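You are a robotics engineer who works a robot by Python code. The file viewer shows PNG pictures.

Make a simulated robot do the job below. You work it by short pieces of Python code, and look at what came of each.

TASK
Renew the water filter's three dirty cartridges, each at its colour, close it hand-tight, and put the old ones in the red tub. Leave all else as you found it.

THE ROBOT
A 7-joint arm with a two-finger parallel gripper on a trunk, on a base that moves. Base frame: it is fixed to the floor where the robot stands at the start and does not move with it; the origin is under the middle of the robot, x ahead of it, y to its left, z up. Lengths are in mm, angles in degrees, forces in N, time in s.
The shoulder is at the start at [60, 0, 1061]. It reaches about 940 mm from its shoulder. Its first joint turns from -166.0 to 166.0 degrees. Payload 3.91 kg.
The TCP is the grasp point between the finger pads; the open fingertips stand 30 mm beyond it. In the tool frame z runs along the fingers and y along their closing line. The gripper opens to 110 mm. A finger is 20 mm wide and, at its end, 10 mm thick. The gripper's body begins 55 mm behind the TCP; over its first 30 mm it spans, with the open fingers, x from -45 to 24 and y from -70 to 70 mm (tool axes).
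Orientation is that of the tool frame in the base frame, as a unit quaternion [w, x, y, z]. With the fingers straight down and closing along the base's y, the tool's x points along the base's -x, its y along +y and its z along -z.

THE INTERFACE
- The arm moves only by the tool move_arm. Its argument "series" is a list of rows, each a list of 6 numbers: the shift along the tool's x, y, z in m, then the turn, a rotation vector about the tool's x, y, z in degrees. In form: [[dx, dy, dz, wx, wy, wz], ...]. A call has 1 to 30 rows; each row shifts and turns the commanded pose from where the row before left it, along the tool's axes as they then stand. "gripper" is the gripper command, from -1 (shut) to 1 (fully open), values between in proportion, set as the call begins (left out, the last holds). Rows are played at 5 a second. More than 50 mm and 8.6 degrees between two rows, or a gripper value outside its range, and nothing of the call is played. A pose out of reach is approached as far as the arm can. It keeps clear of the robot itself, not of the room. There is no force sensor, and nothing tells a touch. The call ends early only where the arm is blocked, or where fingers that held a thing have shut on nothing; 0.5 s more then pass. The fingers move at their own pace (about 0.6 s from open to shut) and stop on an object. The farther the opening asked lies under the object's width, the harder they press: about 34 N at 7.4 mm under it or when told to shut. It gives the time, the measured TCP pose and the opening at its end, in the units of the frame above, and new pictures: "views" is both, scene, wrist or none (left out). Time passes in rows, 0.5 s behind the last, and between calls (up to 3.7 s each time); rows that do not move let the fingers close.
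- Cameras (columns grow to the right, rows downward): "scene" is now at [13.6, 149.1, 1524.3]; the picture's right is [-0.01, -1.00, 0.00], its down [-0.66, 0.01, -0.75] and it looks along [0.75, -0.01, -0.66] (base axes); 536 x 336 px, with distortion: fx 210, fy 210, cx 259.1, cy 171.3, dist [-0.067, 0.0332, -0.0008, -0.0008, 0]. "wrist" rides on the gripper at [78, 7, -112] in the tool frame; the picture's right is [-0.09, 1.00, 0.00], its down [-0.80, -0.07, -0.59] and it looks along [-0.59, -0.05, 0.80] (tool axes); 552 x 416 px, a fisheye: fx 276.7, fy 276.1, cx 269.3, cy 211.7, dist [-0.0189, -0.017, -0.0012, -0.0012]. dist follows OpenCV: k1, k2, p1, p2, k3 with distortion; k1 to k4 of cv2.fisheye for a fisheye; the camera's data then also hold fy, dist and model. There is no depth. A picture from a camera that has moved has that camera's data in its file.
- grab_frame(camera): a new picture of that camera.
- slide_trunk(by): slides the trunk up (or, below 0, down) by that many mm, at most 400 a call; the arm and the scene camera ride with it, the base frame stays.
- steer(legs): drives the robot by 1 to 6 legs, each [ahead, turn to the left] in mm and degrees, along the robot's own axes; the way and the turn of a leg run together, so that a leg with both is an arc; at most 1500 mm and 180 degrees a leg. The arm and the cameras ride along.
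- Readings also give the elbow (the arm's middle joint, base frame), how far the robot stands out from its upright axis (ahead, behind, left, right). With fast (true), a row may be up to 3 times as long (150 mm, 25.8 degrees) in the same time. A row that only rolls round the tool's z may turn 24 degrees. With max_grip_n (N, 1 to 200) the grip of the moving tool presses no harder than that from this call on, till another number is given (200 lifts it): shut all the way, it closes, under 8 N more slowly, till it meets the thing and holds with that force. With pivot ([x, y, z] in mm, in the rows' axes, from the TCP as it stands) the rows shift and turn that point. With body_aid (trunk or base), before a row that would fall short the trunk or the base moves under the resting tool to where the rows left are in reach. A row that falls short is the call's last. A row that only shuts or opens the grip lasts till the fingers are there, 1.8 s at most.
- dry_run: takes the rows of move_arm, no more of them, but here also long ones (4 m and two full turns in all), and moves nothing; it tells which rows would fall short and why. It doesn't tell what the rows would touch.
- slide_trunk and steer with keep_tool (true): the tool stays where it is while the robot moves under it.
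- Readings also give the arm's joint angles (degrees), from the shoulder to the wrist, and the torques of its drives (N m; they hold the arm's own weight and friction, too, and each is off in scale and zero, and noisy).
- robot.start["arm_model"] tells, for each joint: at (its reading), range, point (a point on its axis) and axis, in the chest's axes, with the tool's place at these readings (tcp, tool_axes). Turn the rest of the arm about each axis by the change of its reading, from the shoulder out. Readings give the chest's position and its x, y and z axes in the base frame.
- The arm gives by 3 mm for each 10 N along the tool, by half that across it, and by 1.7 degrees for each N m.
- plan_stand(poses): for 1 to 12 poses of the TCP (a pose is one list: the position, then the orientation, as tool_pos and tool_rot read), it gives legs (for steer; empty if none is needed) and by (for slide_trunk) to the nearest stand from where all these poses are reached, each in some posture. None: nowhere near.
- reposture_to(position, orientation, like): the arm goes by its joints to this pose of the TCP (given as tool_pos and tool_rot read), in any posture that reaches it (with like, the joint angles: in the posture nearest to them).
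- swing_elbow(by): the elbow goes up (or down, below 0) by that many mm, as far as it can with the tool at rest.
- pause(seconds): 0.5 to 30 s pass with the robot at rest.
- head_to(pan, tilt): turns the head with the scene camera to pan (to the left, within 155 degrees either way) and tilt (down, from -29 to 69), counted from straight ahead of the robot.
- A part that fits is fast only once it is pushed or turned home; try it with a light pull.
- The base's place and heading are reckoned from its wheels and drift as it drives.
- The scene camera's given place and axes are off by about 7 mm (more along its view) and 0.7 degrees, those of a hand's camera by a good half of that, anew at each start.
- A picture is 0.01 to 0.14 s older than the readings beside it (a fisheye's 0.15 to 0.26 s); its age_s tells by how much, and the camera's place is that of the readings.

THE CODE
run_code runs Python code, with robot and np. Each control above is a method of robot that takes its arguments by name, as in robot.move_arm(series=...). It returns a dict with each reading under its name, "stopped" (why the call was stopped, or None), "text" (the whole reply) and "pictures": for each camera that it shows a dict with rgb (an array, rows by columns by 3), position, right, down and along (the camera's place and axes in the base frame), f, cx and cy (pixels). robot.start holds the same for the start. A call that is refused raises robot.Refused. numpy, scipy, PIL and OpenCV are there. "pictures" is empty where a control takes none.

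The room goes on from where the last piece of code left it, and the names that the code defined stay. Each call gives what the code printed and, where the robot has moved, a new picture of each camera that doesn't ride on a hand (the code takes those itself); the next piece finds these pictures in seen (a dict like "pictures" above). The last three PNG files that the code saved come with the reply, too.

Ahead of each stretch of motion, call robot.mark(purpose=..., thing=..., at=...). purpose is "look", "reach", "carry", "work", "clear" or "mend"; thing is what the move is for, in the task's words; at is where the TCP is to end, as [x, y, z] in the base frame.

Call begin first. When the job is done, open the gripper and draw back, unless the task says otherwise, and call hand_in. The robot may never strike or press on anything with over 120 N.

Request:
begin()

```text
The code runs in /workdir/runs/start0.
time_s: 0.0
tool_pos: [400.9, 55.8, 1107.7]
tool_rot: [0.0, 0.0, 1.0, 0.0]
gripper_width: 110.0
joint angles: [3.6, -2.9, 12.5, 120.7, 0.7, 62.1, 8.6]
joint torques: [-0.24, -7.46, 0.55, -7.16, 0.0, -0.04, 0.05]
elbow: [78.0, 8.3, 1442.1]
trunk travel left (down, up): [-506.0, 104.0]
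robot x, y, heading: [0.6, 3.1, 0.1]
stands out: [449.0, 250.0, 258.0, 258.0]
chest position: [0.9, -0.4, 1060.4]
chest axes: [[1.0, 0.0, 0.0], [0.0, 1.0, -0.0001], [0.0, 0.0001, 1.0]]
head pan, tilt: [-0.6, 41.5]
at 0 s; pictures: scene
```

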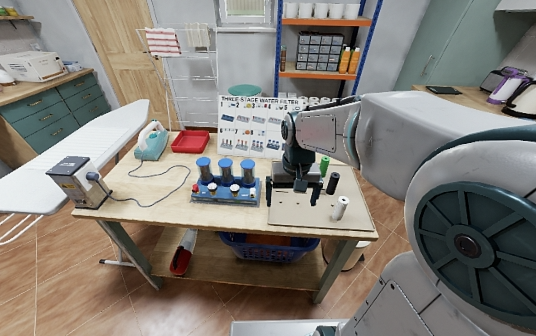

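```python
import cv2, json
from PIL import Image
print({k:v for k,v in robot.start.items() if k not in('pictures',)})
r=robot.grab_frame(camera='scene'); s0=r['pictures']['scene']
print({k:v for k,v in s0.items() if k!='rgb'})
r=robot.grab_frame(camera='wrist'); w0=r['pictures']['wrist']
print({k:v for k,v in w0.items() if k!='rgb'})
def save(p,name,box=None,sc=2):
    im=Image.fromarray(np.asarray(p['rgb'] if isinstance(p,dict) else p).astype(np.uint8))
    if box: im=im.crop(box)
    im=im.resize((int(im.width*sc),int(im.height*sc)),Image.LANCZOS); im.save(name)
save(s0,'a.png',(150,80,390,250),5)
save(w0,'b.png',None,2)
```

```text
{'stopped': None, 'text': 'time_s: 0.0\ntool_pos: [400.9, 55.8, 1107.7]\ntool_rot: [0.0, 0.0, 1.0, 0.0]\ngripper_width: 110.0\njoint angles: [3.6, -2.9, 12.5, 120.7, 0.7, 62.1, 8.6]\njoint torques: [-0.24, -7.46, 0.55, -7.16, 0.0, -0.04, 0.05]\nelbow: [78.0, 8.3, 1442.1]\ntrunk travel left (down, up): [-506.0, 104.0]\nrobot x, y, heading: [0.6, 3.1, 0.1]\nstands out: [449.0, 250.0, 258.0, 258.0]\nchest position: [0.9, -0.4, 1060.4]\nchest axes: [[1.0, 0.0, 0.0], [0.0, 1.0, -0.0001], [0.0, 0.0001, 1.0]]\nhead pan, tilt: [-0.6, 41.5]', 'time_s': 0.0, 'tool_pos': [400.9, 55.8, 1107.7], 'tool_rot': [0.0, 0.0, 1.0, 0.0], 'gripper_width': 110.0, 'joint angles': [3.6, -2.9, 12.5, 120.7, 0.7, 62.1, 8.6], 'joint torques': [-0.24, -7.46, 0.55, -7.16, 0.0, -0.04, 0.05], 'elbow': [78.0, 8.3, 1442.1], 'trunk travel left (down, up)': [-506.0, 104.0], 'robot x, y, heading': [0.6, 3.1, 0.1], 'stands out': [449.0, 250.0, 258.0, 258.0], 'chest position': [0.9, -0.4, 1060.4], 'chest axes': [[1.0, 0.0, 0.0], [0.0, 1.0, -0.0001], [0.0, 0.0001, 1.0]], 'head pan, tilt': [-0.6, 41.5], 'arm_model': {'at': [3.55, -2.88, 12.52, 120.67, 0.71, 62.13, 8.62], 'range': [[-164.0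, 164.0], [-84.0, 118.0], [-147.0, 147.0], [2.0, 147.0], [-164.0, 164.0], [-115.0, 115.0], [-172.0, 172.0]], 'point': [[60.0, -0.1, -159.9], [60.0, -0.1, 0.1], [54.3, 0.2, 113.9], [78.2, 6.9, 381.4], [193.5, 24.9, 362.5], [401.6, 56.5, 251.3], [401.6, 56.5, 181.3]], 'axis': [[0.0, 0.0001, -1.0], [0.0619, 0.9981, 0.0001], [-0.0501, 0.003, 0.9987], [-0.1557, 0.9877, -0.0108], [0.8741, 0.1327, -0.4673], [-0.15, 0.9887, 0.0001], [0.0, 0.0001, -1.0]], 'slides': [False, False, False, False, False, False, False], 'tcp': [401.6, 56.5, 46.3], 'tool_axes': [[-1.0, -0.0001, 0.0], [-0.0001, 1.0, 0.0001], [0.0, 0.0001, -1.0]]}}
{'position': array([  13.6,  149.1, 1524.3]), 'right': array([-1.090e-02, -9.999e-01,  1.000e-04]), 'down': array([-0.6631,  0.0072, -0.7485]), 'along': array([ 0.7485, -0.0082, -0.6631]), 'f': 210.0, 'cx': 259.1, 'cy': 171.3, 'fy': 210.0, 'dist': array([-0.067 ,  0.0332, -0.0008, -0.0008,  0.    ]), 'model': 'radial', 'age_s': 0.036}
{'position': array([ 324.2,   64.1, 1218.7]), 'right': array([ 0.0874,  0.9961, -0.0011]), 'down': array([ 0.8008, -0.0696,  0.5949]), 'along': array([ 0.5925, -0.0528, -0.8038]), 'f': 276.7, 'cx': 269.3, 'cy': 211.7, 'fy': 276.1, 'dist': array([-0.0189, -0.017 , -0.0012, -0.0012]), 'model': 'fisheye', 'age_s': 0.227}
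at 0 s; pictures: a.png, b.png
```

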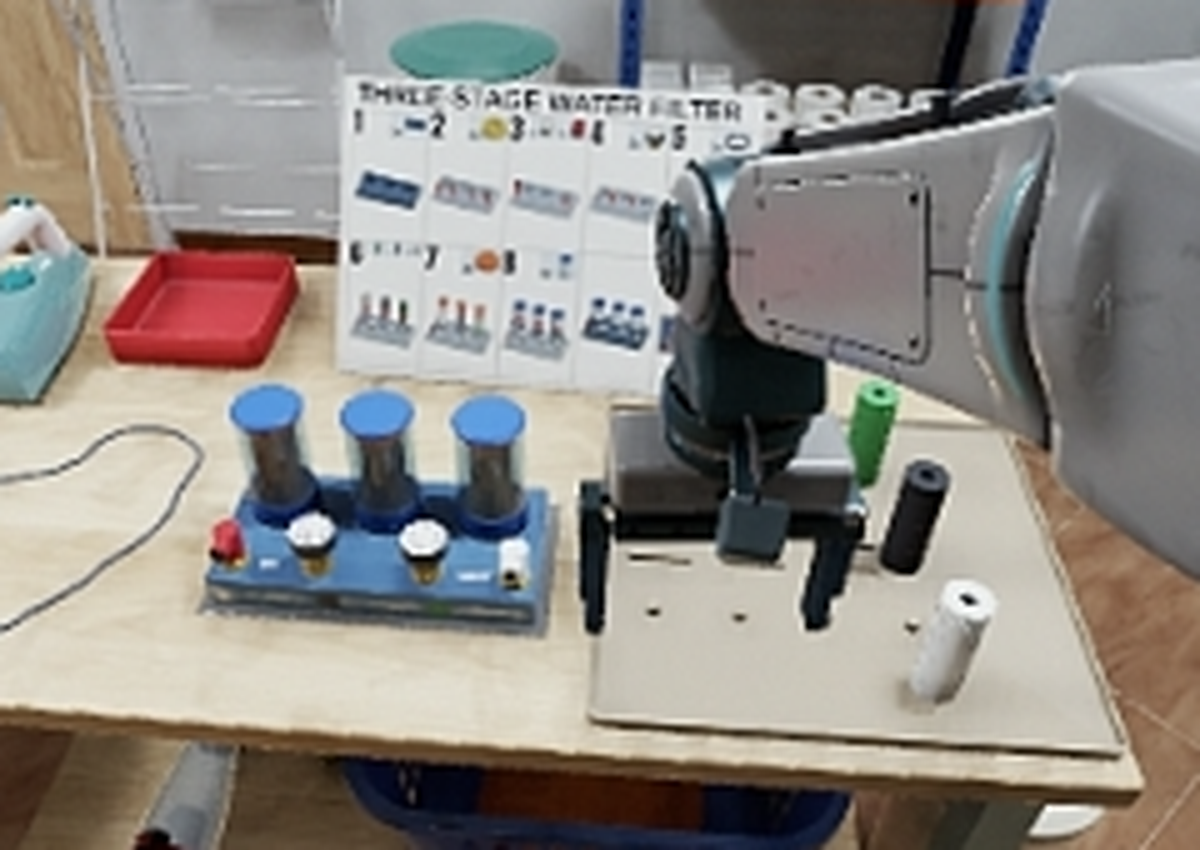

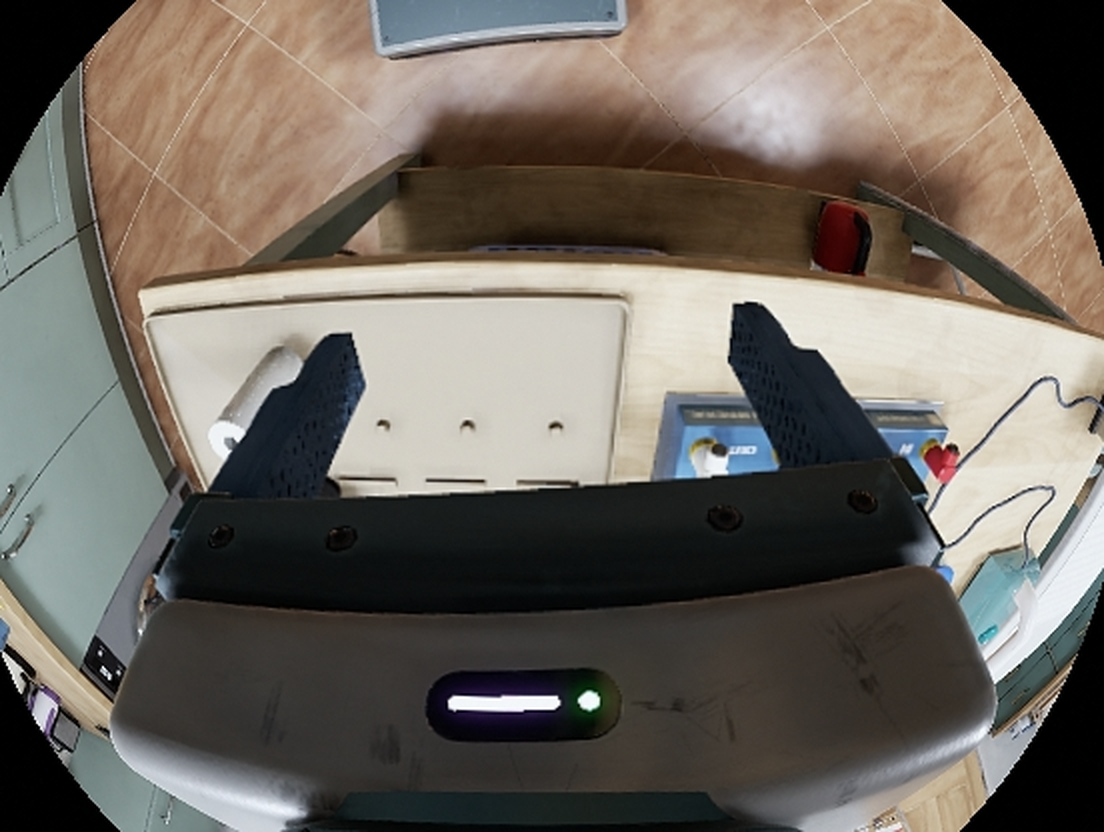

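```python
from scipy.spatial.transform import Rotation as Rot
def K(p): return np.array([[p['f'],0,p['cx']],[0,p.get('fy',p['f']),p['cy']],[0,0,1.]])
def Rc(p): return np.array([p['right'],p['down'],p['along']]).T
def ray(p,u,v):
    pt=np.array([[[u,v]]],float)
    if p.get('model')=='fisheye':
        x=(u-p['cx'])/p['f'];y=(v-p['cy'])/p['fy'];td=np.hypot(x,y);t=td;k=p['dist']
        for i in range(30): t=td/(1+k[0]*t**2+k[1]*t**4+k[2]*t**6+k[3]*t**8)
        d=np.array([np.sin(t)*x/max(td,1e-9),np.sin(t)*y/max(td,1e-9),np.cos(t)])
    else:
        n=cv2.undistortPointsIter(pt,K(p),np.array(p['dist']),None,None,(3,100,1e-9))[0,0]; d=np.array([n[0],n[1],1])
    d=Rc(p)@d
    return np.array(p['position'],float),d/np.linalg.norm(d)
def proj(p,P):
    P=np.atleast_2d(np.array(P,float)); c=(P-p['position'])@Rc(p)
    if p.get('model')=='fisheye':
        r=np.hypot(c[:,0],c[:,1]);t=np.arctan2(r,c[:,2]);k=p['dist'];td=t*(1+k[0]*t**2+k[1]*t**4+k[2]*t**6+k[3]*t**8)
        return np.c_[p['cx']+p['f']*td*c[:,0]/r,p['cy']+p['fy']*td*c[:,1]/r]
    return cv2.projectPoints(c,np.zeros(3),np.zeros(3),K(p),np.array(p['dist']))[0][:,0]
def onz(p,u,v,z):
    o,d=ray(p,u,v); return o+d*(z-o[2])/d[2]
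def tri(*obs):
    A=np.zeros((3,3));b=np.zeros(3);L=[]
    for p,u,v in obs:
        o,d=ray(p,u,v);M=np.eye(3)-np.outer(d,d);A+=M;b+=M@o;L.append((o,M))
    X=np.linalg.solve(A,b); return X.round(1),[round(float(np.linalg.norm(M@(X-o))),1) for o,M in L]
def S(x,y,box=(150,80),sc=5): return (box[0]+(x+.5)/sc-.5,box[1]+(y+.5)/sc-.5)
W=lambda x,y:S(x,y,(0,0),2)
for a,b in [((653,611),(556,427)),((739,617),(467,425)),((590,718),(629,297)),((1118,750),(145,320)),((1141,786),(139,290)),((968,599),(229,441)),((228,530),(947,462))]:
    print(tri((s0,*S(*a)),(w0,*W(*b))))
save(s0,'a.png',(212,90,312,165),12)
save(s0,'b.png',(180,145,280,215),12)
```

```text
(array([643.7,  48.6, 784.2]), [5.8, 5.8])
(array([712.2, -57.4, 684.3]), [0.7, 0.7])
(array([491. , 113.8, 834.5]), [4.2, 4.2])
(array([ 443.3, -286.4,  855.5]), [6.8, 6.8])
(array([ 422.1, -302. ,  835.7]), [4.6, 4.6])
(array([ 507.2, -161.4,  956. ]), [5.8, 5.8])
(array([609. , 399.6, 926.3]), [3.0, 3.0])
at 0 s; pictures: a.png, b.png
```

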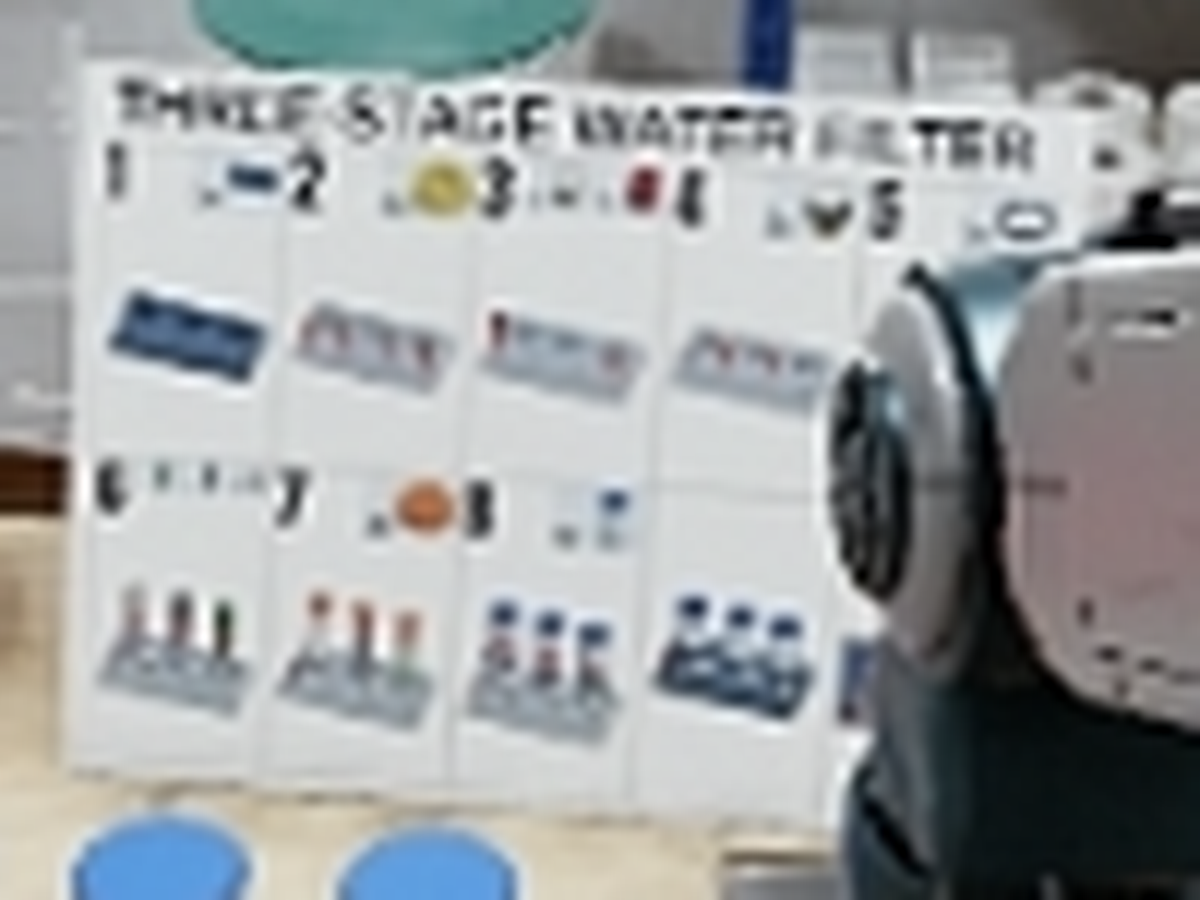

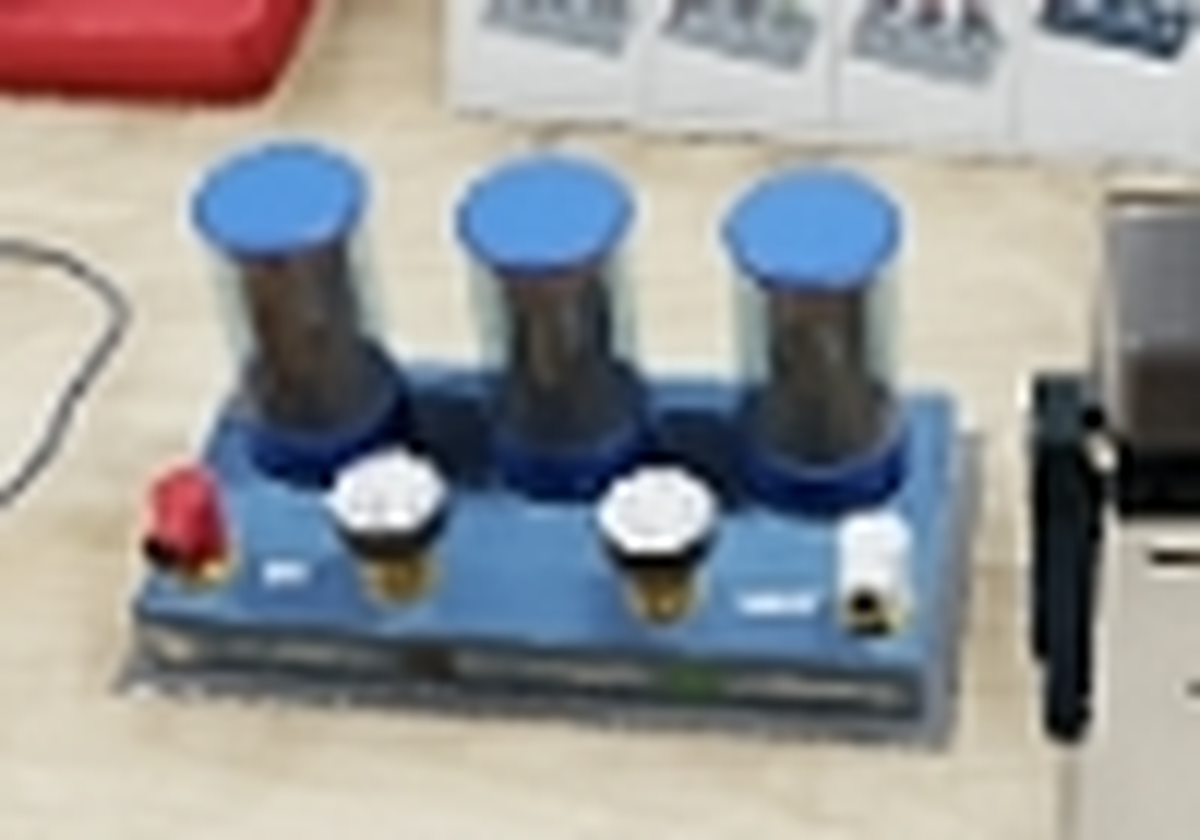

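```python
np.set_printoptions(precision=1,suppress=True,linewidth=150)
zt=845
for n,a in dict(tubFL=(112,360),tubFR=(262,368),postL=(338,370),postR=(660,395),plateFL=(197,611),plateFR=(545,636),plateBR=(557,505),matFL=(590,718),matFR=(1118,750),matBR=(1005,428),matBL=(611,407),edgeL=(0,707),edgeR=(1141,786),white=(936,688),black=(900,562),green=(862,478)).items():
    print(n,onz(s0,*S(*a),zt))
for z in (980,1000,1020):
    print(z,[onz(s0,*S(*a),z) for a in [(267,407),(378,412),(489,419)]])
print([onz(s0,*S(*a),880) for a in [(287,505),(390,512),(493,517)]])
for z in (940,950,960):
    print(z,[onz(s0,*S(*a),z) for a in [(968,599),(927,474),(878,392)]])
for z in (0,150,300): print(z,onz(w0,*W(385,55),z),onz(w0,*W(622,33),z),onz(s0,232,322,z))
for a in [(405,158),(862,185)]: print(onz(w0,*W(*a),0))
print(onz(s0,315,303,0),onz(s0,160,290,0))
save(s0,'a.png',None,2.5)
save(w0,'b.png',(310,170,552,330),5)
```

```text
tubFL [949.3 619.4 845. ]
tubFR [931.9 449.1 845. ]
postL [927.1 365.6 845. ]
postR [879.5  21.7 845. ]
plateFL [589.3 438.5 845. ]
plateFR [560.7 145.1 845. ]
plateBR [715.1 132.6 845. ]
matFL [480.4 111.4 845. ]
matFR [ 443.2 -286.9  845. ]
matBR [ 822.1 -327.4  845. ]
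matBL [859.9  74.2 845. ]
edgeL [491.9 571.3 845. ]
edgeR [ 412.4 -291.6  845. ]
white [ 503.3 -163.5  845. ]
black [ 638.8 -169.7  845. ]
green [ 748.7 -161.4  845. ]
980 [array([695. , 374.8, 980. ]), array([687.3, 281.4, 980. ]), array([677.1, 189.6, 980. ])]
1000 [array([ 670. ,  366.5, 1000. ]), array([ 662.5,  276.5, 1000. ]), array([ 652.8,  188.1, 1000. ])]
1020 [array([ 644.9,  358.2, 1020. ]), array([ 637.8,  271.7, 1020. ]), array([ 628.4,  186.6, 1020. ])]
[array([681.3, 372.1, 880. ]), array([671.6, 279.9, 880. ]), array([664.6, 189.4, 880. ])]
940 [array([ 513.6, -166.3,  940. ]), array([ 650.1, -174. ,  940. ]), array([ 761.1, -160.2,  940. ])]
950 [array([ 505. , -160.9,  950. ]), array([ 639.2, -168.5,  950. ]), array([ 748.3, -154.9,  950. ])]
960 [array([ 496.4, -155.5,  960. ]), array([ 628.3, -162.9,  960. ]), array([ 735.5, -149.6,  960. ])]
0 [ 224.6 -255.8    0. ] [233.2 242.9   0. ] [339.5 311.3   0. ]
150 [ 236.8 -216.4  150. ] [244.4 220.9 150. ] [307.4 295.4 150. ]
300 [ 249.1 -177.1  300. ] [255.6 198.9 300. ] [275.3 279.4 300. ]
[ 472.9 -245.4    0. ]
[565.  834.7   0. ]
[ 436.9 -219.9    0. ] [524.2 816.2   0. ]
at 0 s; pictures: a.png, b.png
```

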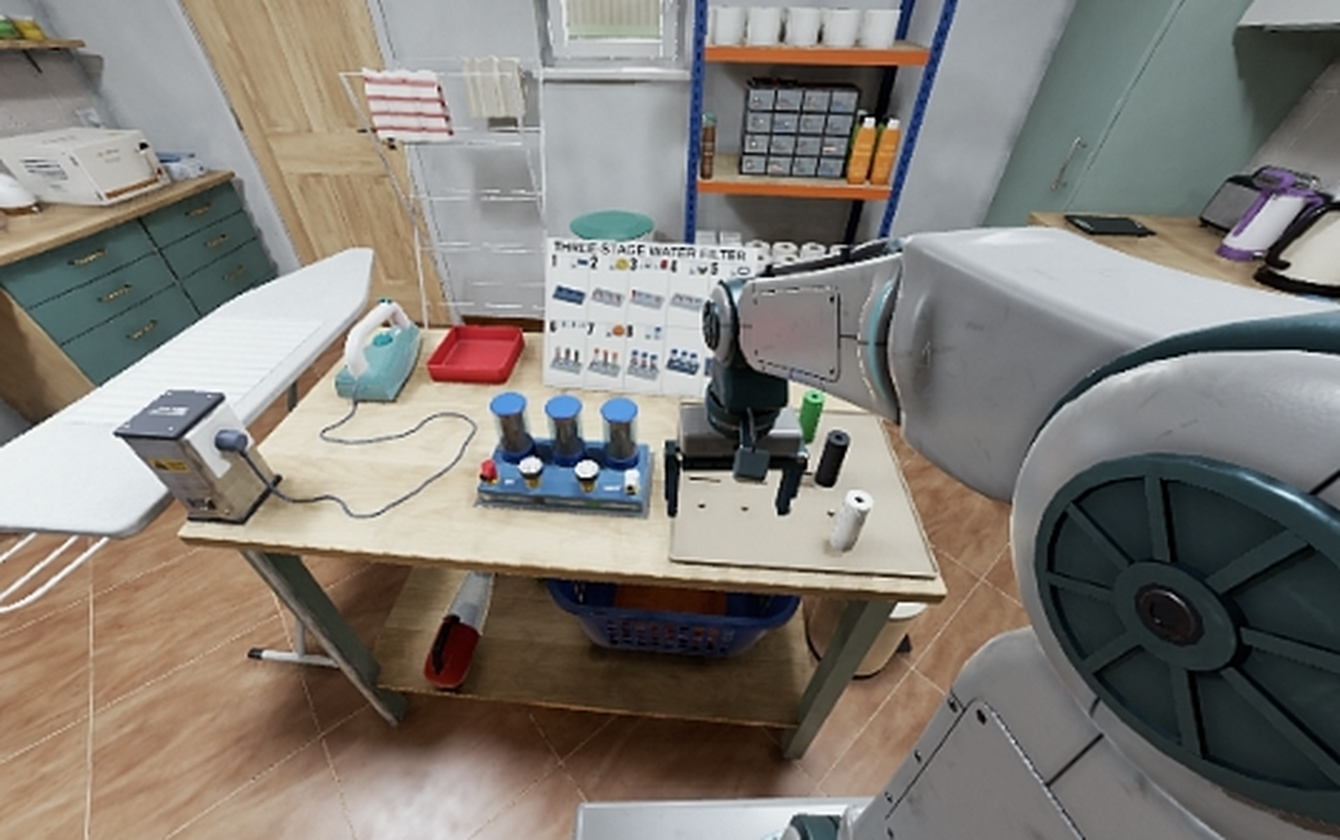

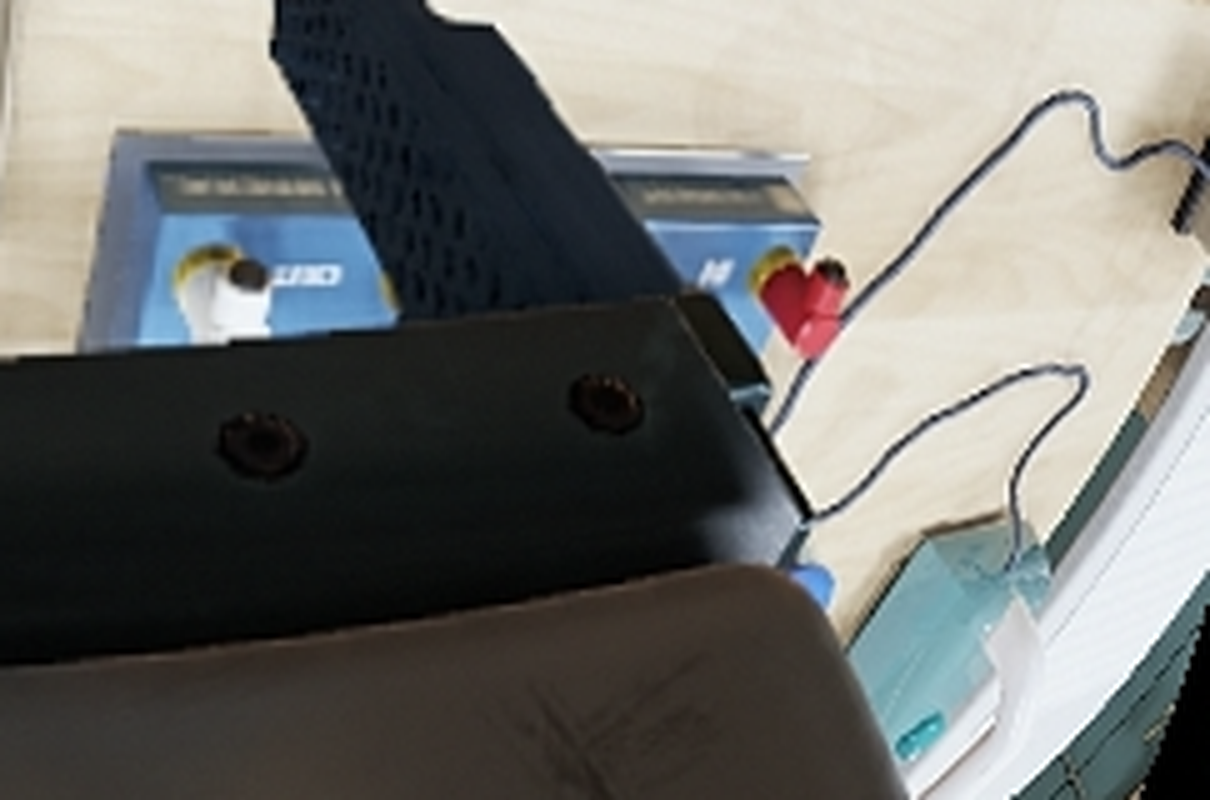

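```python
robot.mark(purpose='reach',thing='water filter',at=[600,316,1108])
r=robot.steer(legs=[[0,76],[315,0],[0,-81.3],[122,0]])
print(r['text'])
s1=r['pictures']['scene']
w1=robot.grab_frame(camera='wrist')['pictures']['wrist']
save(s1,'a.png',None,2.5);save(w1,'b.png',None,2.5)
```

```text
time_s: 9.9
tool_pos: [608.0, 332.5, 1106.8]
tool_rot: [0.0, 0.03, 1.0, 0.0]
gripper_width: 110.0
joint angles: [3.5, -2.9, 12.5, 120.7, 0.7, 62.1, 8.6]
joint torques: [-0.4, -7.58, 0.39, -7.13, 0.0, -0.04, 0.05]
elbow: [284.6, 302.0, 1442.0]
trunk travel left (down, up): [-506.0, 104.0]
robot x, y, heading: [203.3, 298.4, -3.5]
stands out: [449.0, 254.0, 258.0, 258.0]
chest position: [204.8, 299.3, 1060.9]
chest axes: [[0.9982, -0.0593, -0.0003], [0.0593, 0.9982, -0.0001], [0.0003, 0.0001, 1.0]]
head pan, tilt: [-0.6, 41.5]
at 10 s; pictures: scene, a.png, b.png
```

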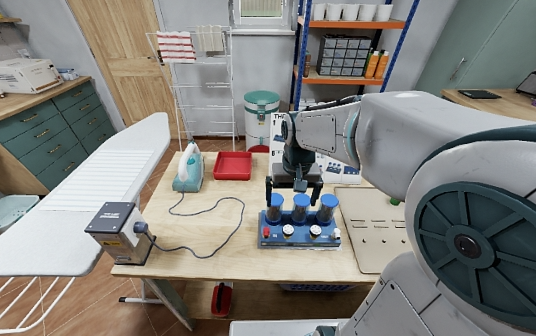

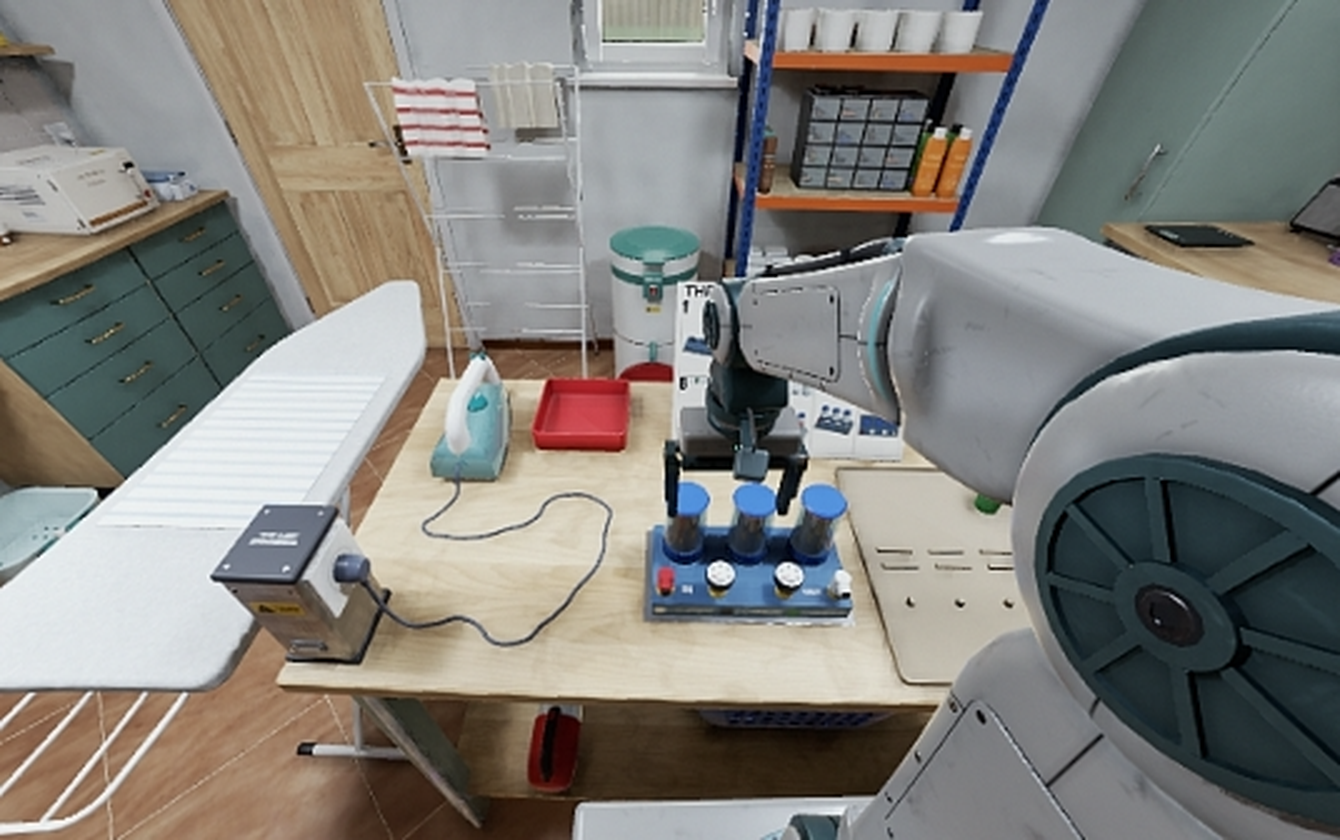

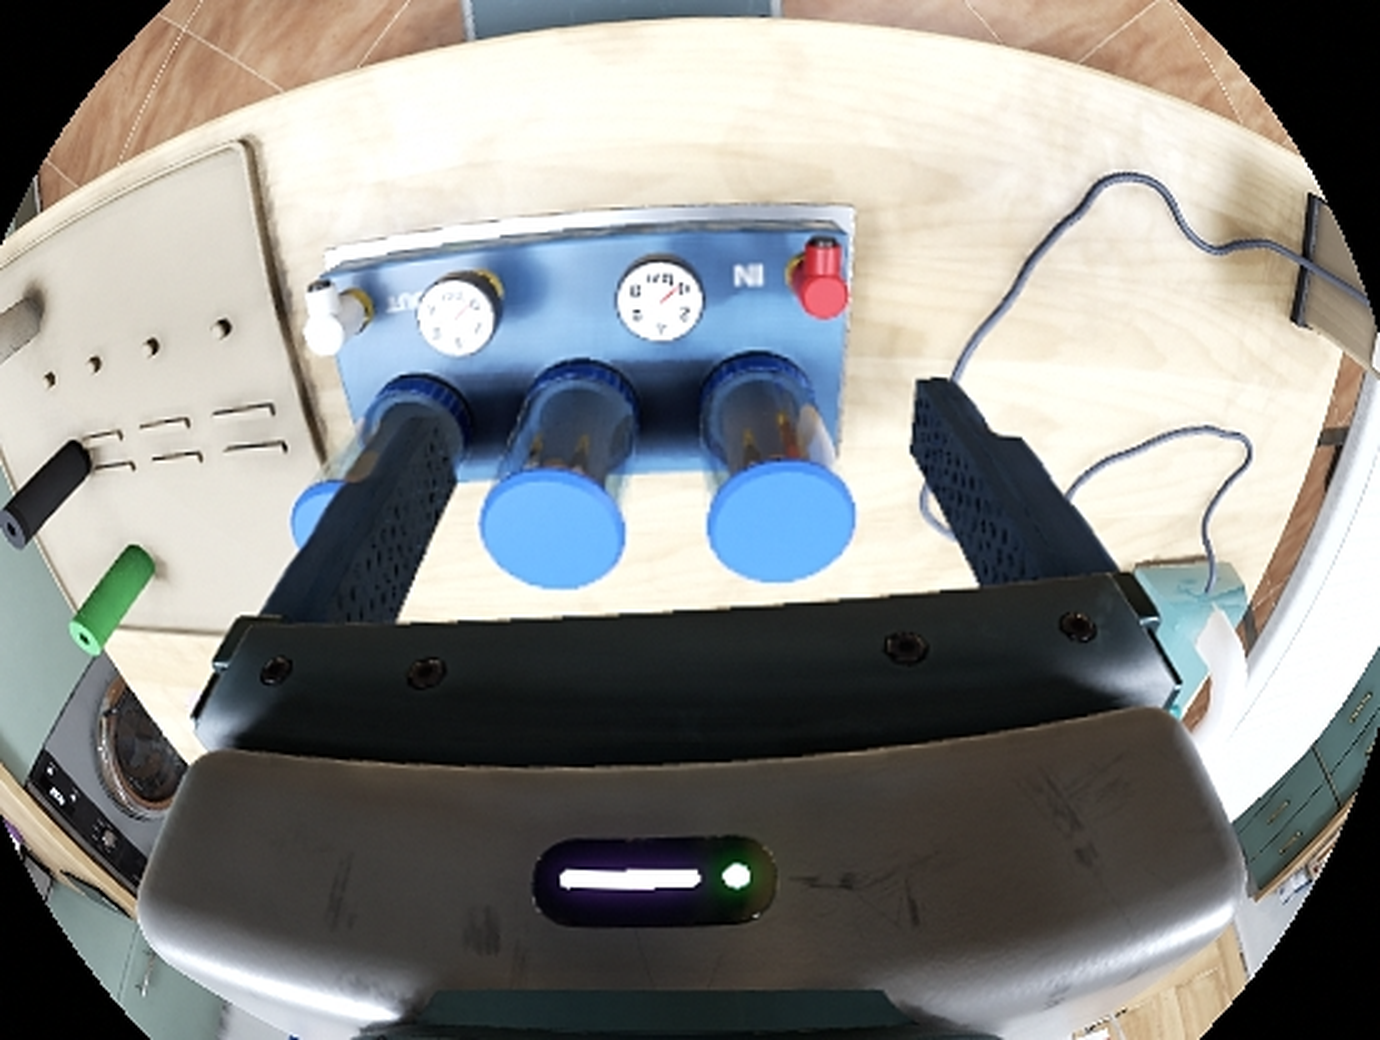

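```python
def crop(p,name,box,sc,grid=10,pts=None):
    im=Image.fromarray(np.asarray(p['rgb']).astype(np.uint8)).crop(box)
    im=np.array(im.resize((int(im.width*sc),int(im.height*sc)),Image.BICUBIC))
    f=lambda u,v:(int(round((u-box[0]+.5)*sc-.5)),int(round((v-box[1]+.5)*sc-.5)))
    if grid:
        for u in range(-(-box[0]//grid)*grid,box[2],grid):
            x=f(u,0)[0];cv2.line(im,(x,0),(x,8),(255,0,255),1);cv2.putText(im,str(u),(x-12,20),0,.4,(255,0,255),1)
        for v in range(-(-box[1]//grid)*grid,box[3],grid):
            y=f(0,v)[1];cv2.line(im,(0,y),(8,y),(255,0,255),1);cv2.putText(im,str(v),(10,y+4),0,.4,(255,0,255),1)
    if pts is not None:
        for u,v in pts: cv2.circle(im,f(u,v),1,(255,255,0),-1)
    Image.fromarray(im).save(name)
crop(w1,'a.png',(180,70,360,250),6)
crop(s1,'b.png',(250,150,370,260),10)
crop(w1,'c.png',(0,40,200,280),5)
print(w1['position'],s1['position'])
```

```text
[ 532.2  343.8 1217.1] [ 226.8  447.2 1524.3]
at 10 s; pictures: a.png, b.png, c.png
```

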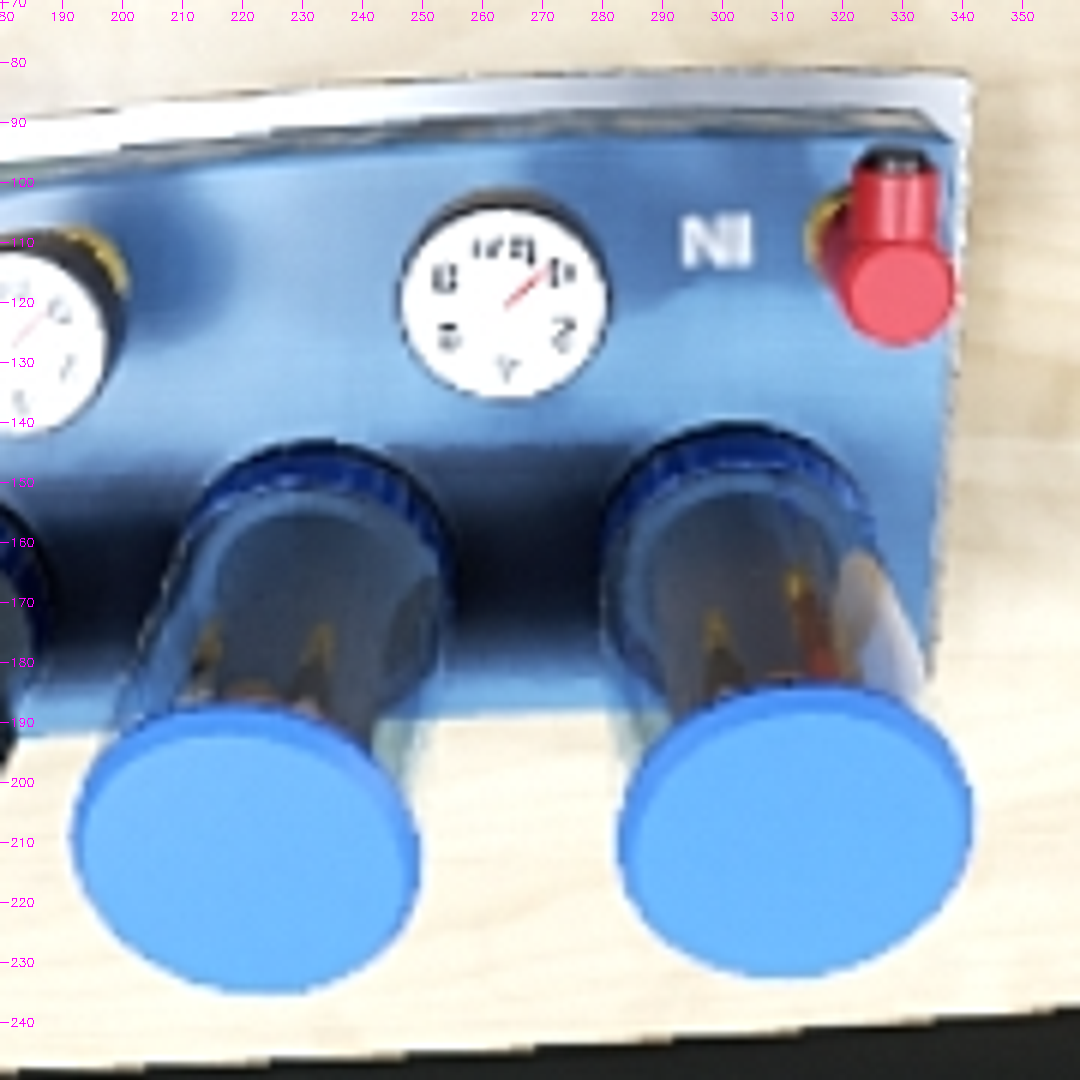

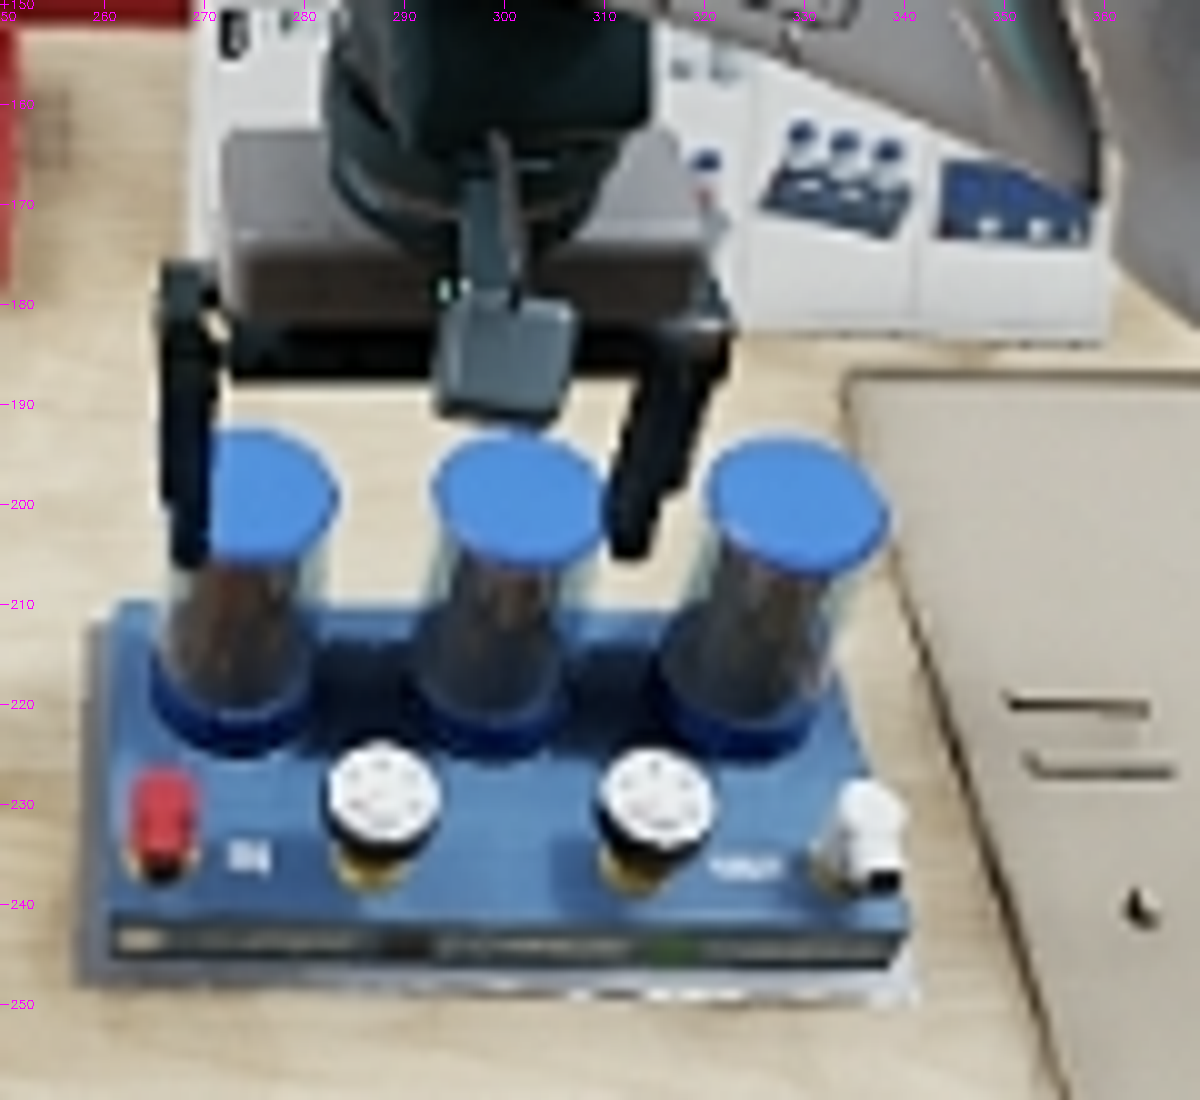

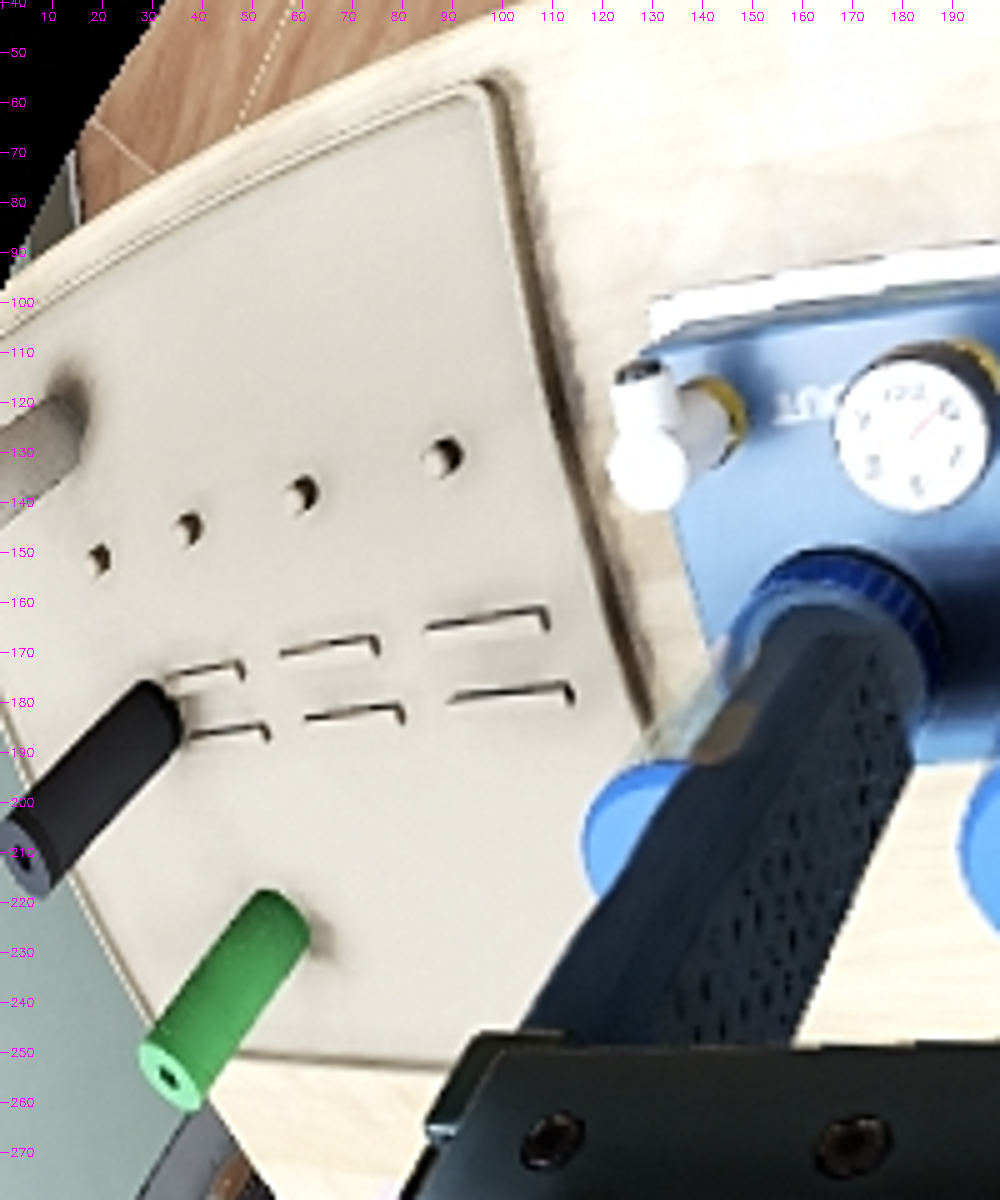

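```python
print(r['tool_rot'],r['tool_pos'],r['joint angles'])
print('gaugeL',tri((w1,263.6,120.2),(s1,287.9,228.9)))
print('gaugeR',tri((w1,182,126.8),(s1,315.3,229.3)))
print('lidL',tri((w1,312.3,210.5),(s1,274.5,198.6)))
print('lidM',tri((w1,220.7,213.8),(s1,301.8,199.1)))
print('red',tri((w1,329.3,118.7),(s1,266,229)))
print('IN',tri((w1,299,110),(s1,274.6,235.3)))
print('plateFL',tri((w1,341.5,82),(s1,257.3,248)))
print('plateFR',tri((w1,129.5,99.5),(s1,341.7,250)))
print('blockFL',tri((w1,338.5,93),(s1,260.5,240.7)))
print('blockFR',tri((w1,127.5,110),(s1,340.5,242.5)))
print('peg',tri((w1,89,131),(s1,363.5,240.6)))
print('s0s1 lidM',tri((s0,*S(378,412)),(s1,301.8,199.1)))
print('s0s1 plateFL',tri((s0,*S(197,611)),(s1,257.3,248)))
print('s0w1 lidM',tri((s0,*S(378,412)),(w1,220.7,213.8)))
for z in (975,985,995):
    a=onz(w1,312.3,210.5,z);b=onz(w1,220.7,213.8,z)
    print(z,a,b,np.linalg.norm(a-b),np.linalg.norm(onz(w1,282.7,211,z)-onz(w1,341.7,208,z)))
rr=robot.grab_frame(camera='wrist');print(rr['text']); print(rr.keys())
```

```text
[0.0, 0.03, 1.0, 0.0] [608.0, 332.5, 1106.8] [3.5, -2.9, 12.5, 120.7, 0.7, 62.1, 8.6]
gaugeL (array([632.1, 319.8, 889.5]), [2.4, 2.4])
gaugeR (array([621.7, 220.6, 890.6]), [1.7, 1.7])
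lidL (array([707.4, 362.1, 975.1]), [6.1, 6.1])
lidM (array([771.8, 234.1, 879.4]), [1.5, 1.5])
red (array([635.3, 397.9, 897. ]), [4.6, 4.6])
IN (array([634.1, 365.7, 852.6]), [3.9, 3.9])
plateFL (array([602.9, 431.2, 829.5]), [5.3, 5.3])
plateFR (array([573.5, 121.3, 820.5]), [3.3, 3.3])
blockFL (array([611.8, 418.8, 862.2]), [4.8, 4.8])
blockFR (array([584.2, 132.1, 855.5]), [2.8, 2.8])
peg (array([597.7,  32.3, 833.8]), [4.5, 4.5])
s0s1 lidM (array([668. , 276.3, 998.4]), [2.4, 2.4])
s0s1 plateFL (array([578.1, 429.9, 862.5]), [3.3, 3.3])
s0w1 lidM (array([684.5, 275.4, 991.1]), [8.2, 8.2])
975 [714.6 364.4 975. ] [704.2 264.1 975. ] 100.90765930070775 65.52341683342074
985 [707.1 363.6 985. ] [697.1 267.4 985. ] 96.73964363359877 62.81695599767435
995 [699.6 362.7 995. ] [690.  270.7 995. ] 92.57162796648988 60.11049516192797
taken
dict_keys(['stopped', 'text', 'taken', 'pictures'])
at 10 s; pictures: none, as the robot has not moved
```

```python
R0=np.diag([-1.,1,-1])
def RT(psi,tilt=0):
    # yaw psi about vertical; tilt>0 leans the fingers forward (away from the camera side)
    return Rot.from_euler('z',psi,degrees=True).as_matrix()@Rot.from_euler('y',-tilt,degrees=True).as_matrix()@R0
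def q2R(q): return Rot.from_quat([q[1],q[2],q[3],q[0]]).as_matrix()
class St: pass
st=St(); st.p=np.array(r['tool_pos']); st.psi=-3.4; st.tilt=0.; st.r=r; st.log=[]
def rows_for(wps,p=None,psi=None,tilt=None):
    p=st.p.copy() if p is None else np.array(p,float); psi=st.psi if psi is None else psi; tilt=st.tilt if tilt is None else tilt
    rows=[];states=[]
    for w in wps:
        P=np.array(w[0],float) if w[0] is not None else p.copy()
        ps=w[1] if len(w)>1 and w[1] is not None else psi
        ti=w[2] if len(w)>2 and w[2] is not None else tilt
        step=w[3] if len(w)>3 and w[3] else 45
        astep=w[4] if len(w)>4 else 8.4
        n=max(1,int(np.ceil(np.linalg.norm(P-p)/step-1e-9)),int(np.ceil(np.hypot(ps-psi,ti-tilt)/astep-1e-9)))
        pp,RR=p,RT(psi,tilt)
        for i in range(1,n+1):
            f=i/n;pn=p+(P-p)*f;a=psi+(ps-psi)*f;b=tilt+(ti-tilt)*f;Rn=RT(a,b)
            row=np.r_[RR.T@(pn-pp)/1000,Rot.from_matrix(RR.T@Rn).as_rotvec(degrees=True)]
            row[np.abs(row)<1e-9]=0
            rows.append([float(x) for x in row]);states.append((pn,a,b));pp,RR=pn,Rn
        p,psi,tilt=P,ps,ti
    return rows,states
def g(w): return float(np.clip(w/55-1,-1,1))
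def rep(r):
    e=Rot.from_matrix(q2R(r['tool_rot'])@RT(st.psi,st.tilt).T).as_rotvec(degrees=True)
    print('t',r['time_s'],'cmd',st.p,round(st.psi,1),round(st.tilt,1),'err',np.array(r['tool_pos'])-st.p,'rot',[round(float(x),2) for x in e],'w',r['gripper_width'],'\n   q',r['joint angles'],'tau',r['joint torques'],'STOP '+str(r['stopped']) if r['stopped'] else '')
def go(wps,width=None,quiet=False,**kw):
    rows,states=rows_for(wps)
    for i in range(0,len(rows),30):
        a=dict(series=rows[i:i+30],**kw)
        if width is not None: a['gripper']=g(width)
        r=robot.move_arm(**a); st.r=r
        st.p,st.psi,st.tilt=states[min(i+30,len(rows))-1]
        st.log.append((st.p,st.psi,st.tilt,{k:v for k,v in r.items() if k!='pictures'}))
        if r['stopped']: print(r['text']); raise RuntimeError('stopped')
    if not quiet: rep(r)
    return r
WP=[]
def wpic():
    p=robot.grab_frame(camera='wrist')['pictures']['wrist'];p['tp']=np.array(st.r['tool_pos']);p['tR']=q2R(st.r['tool_rot']);p['cmd']=(st.p.copy(),st.psi,st.tilt);WP.append(p);return p
def spic(): return robot.grab_frame(camera='scene')['pictures']['scene']
w1=wpic()
robot.mark(purpose='reach',thing='left filter housing',at=[703,363,1060])
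go([([665,351,1090],-77)]); w2=wpic()
go([([703,363,1060],-150)],width=80); w3=wpic()
save(w2,'a.png');save(w3,'b.png')
```

```text
t 12.2 cmd [ 665.  351. 1090.] -77.0 0.0 err [ 0.8 -0.6 -0.7] rot [-0.27, 0.21, 0.07] w 110.0 
   q [-0.1, 7.0, 12.1, 112.5, -1.9, 60.9, 86.5] tau [-0.62, -11.01, 1.12, -6.63, 0.03, -0.17, 0.01] 
t 14.6 cmd [ 703.  363. 1060.] -150.0 0.0 err [ 1.3  0.1 -0.9] rot [-0.19, -0.17, 0.02] w 80.1 
   q [-9.1, 14.0, 3.6, 108.2, -1.3, 57.7, 159.8] tau [0.0, -13.8, 0.33, -6.49, -0.03, -0.19, 0.03]
at 15 s; pictures: scene, a.png, b.png
```

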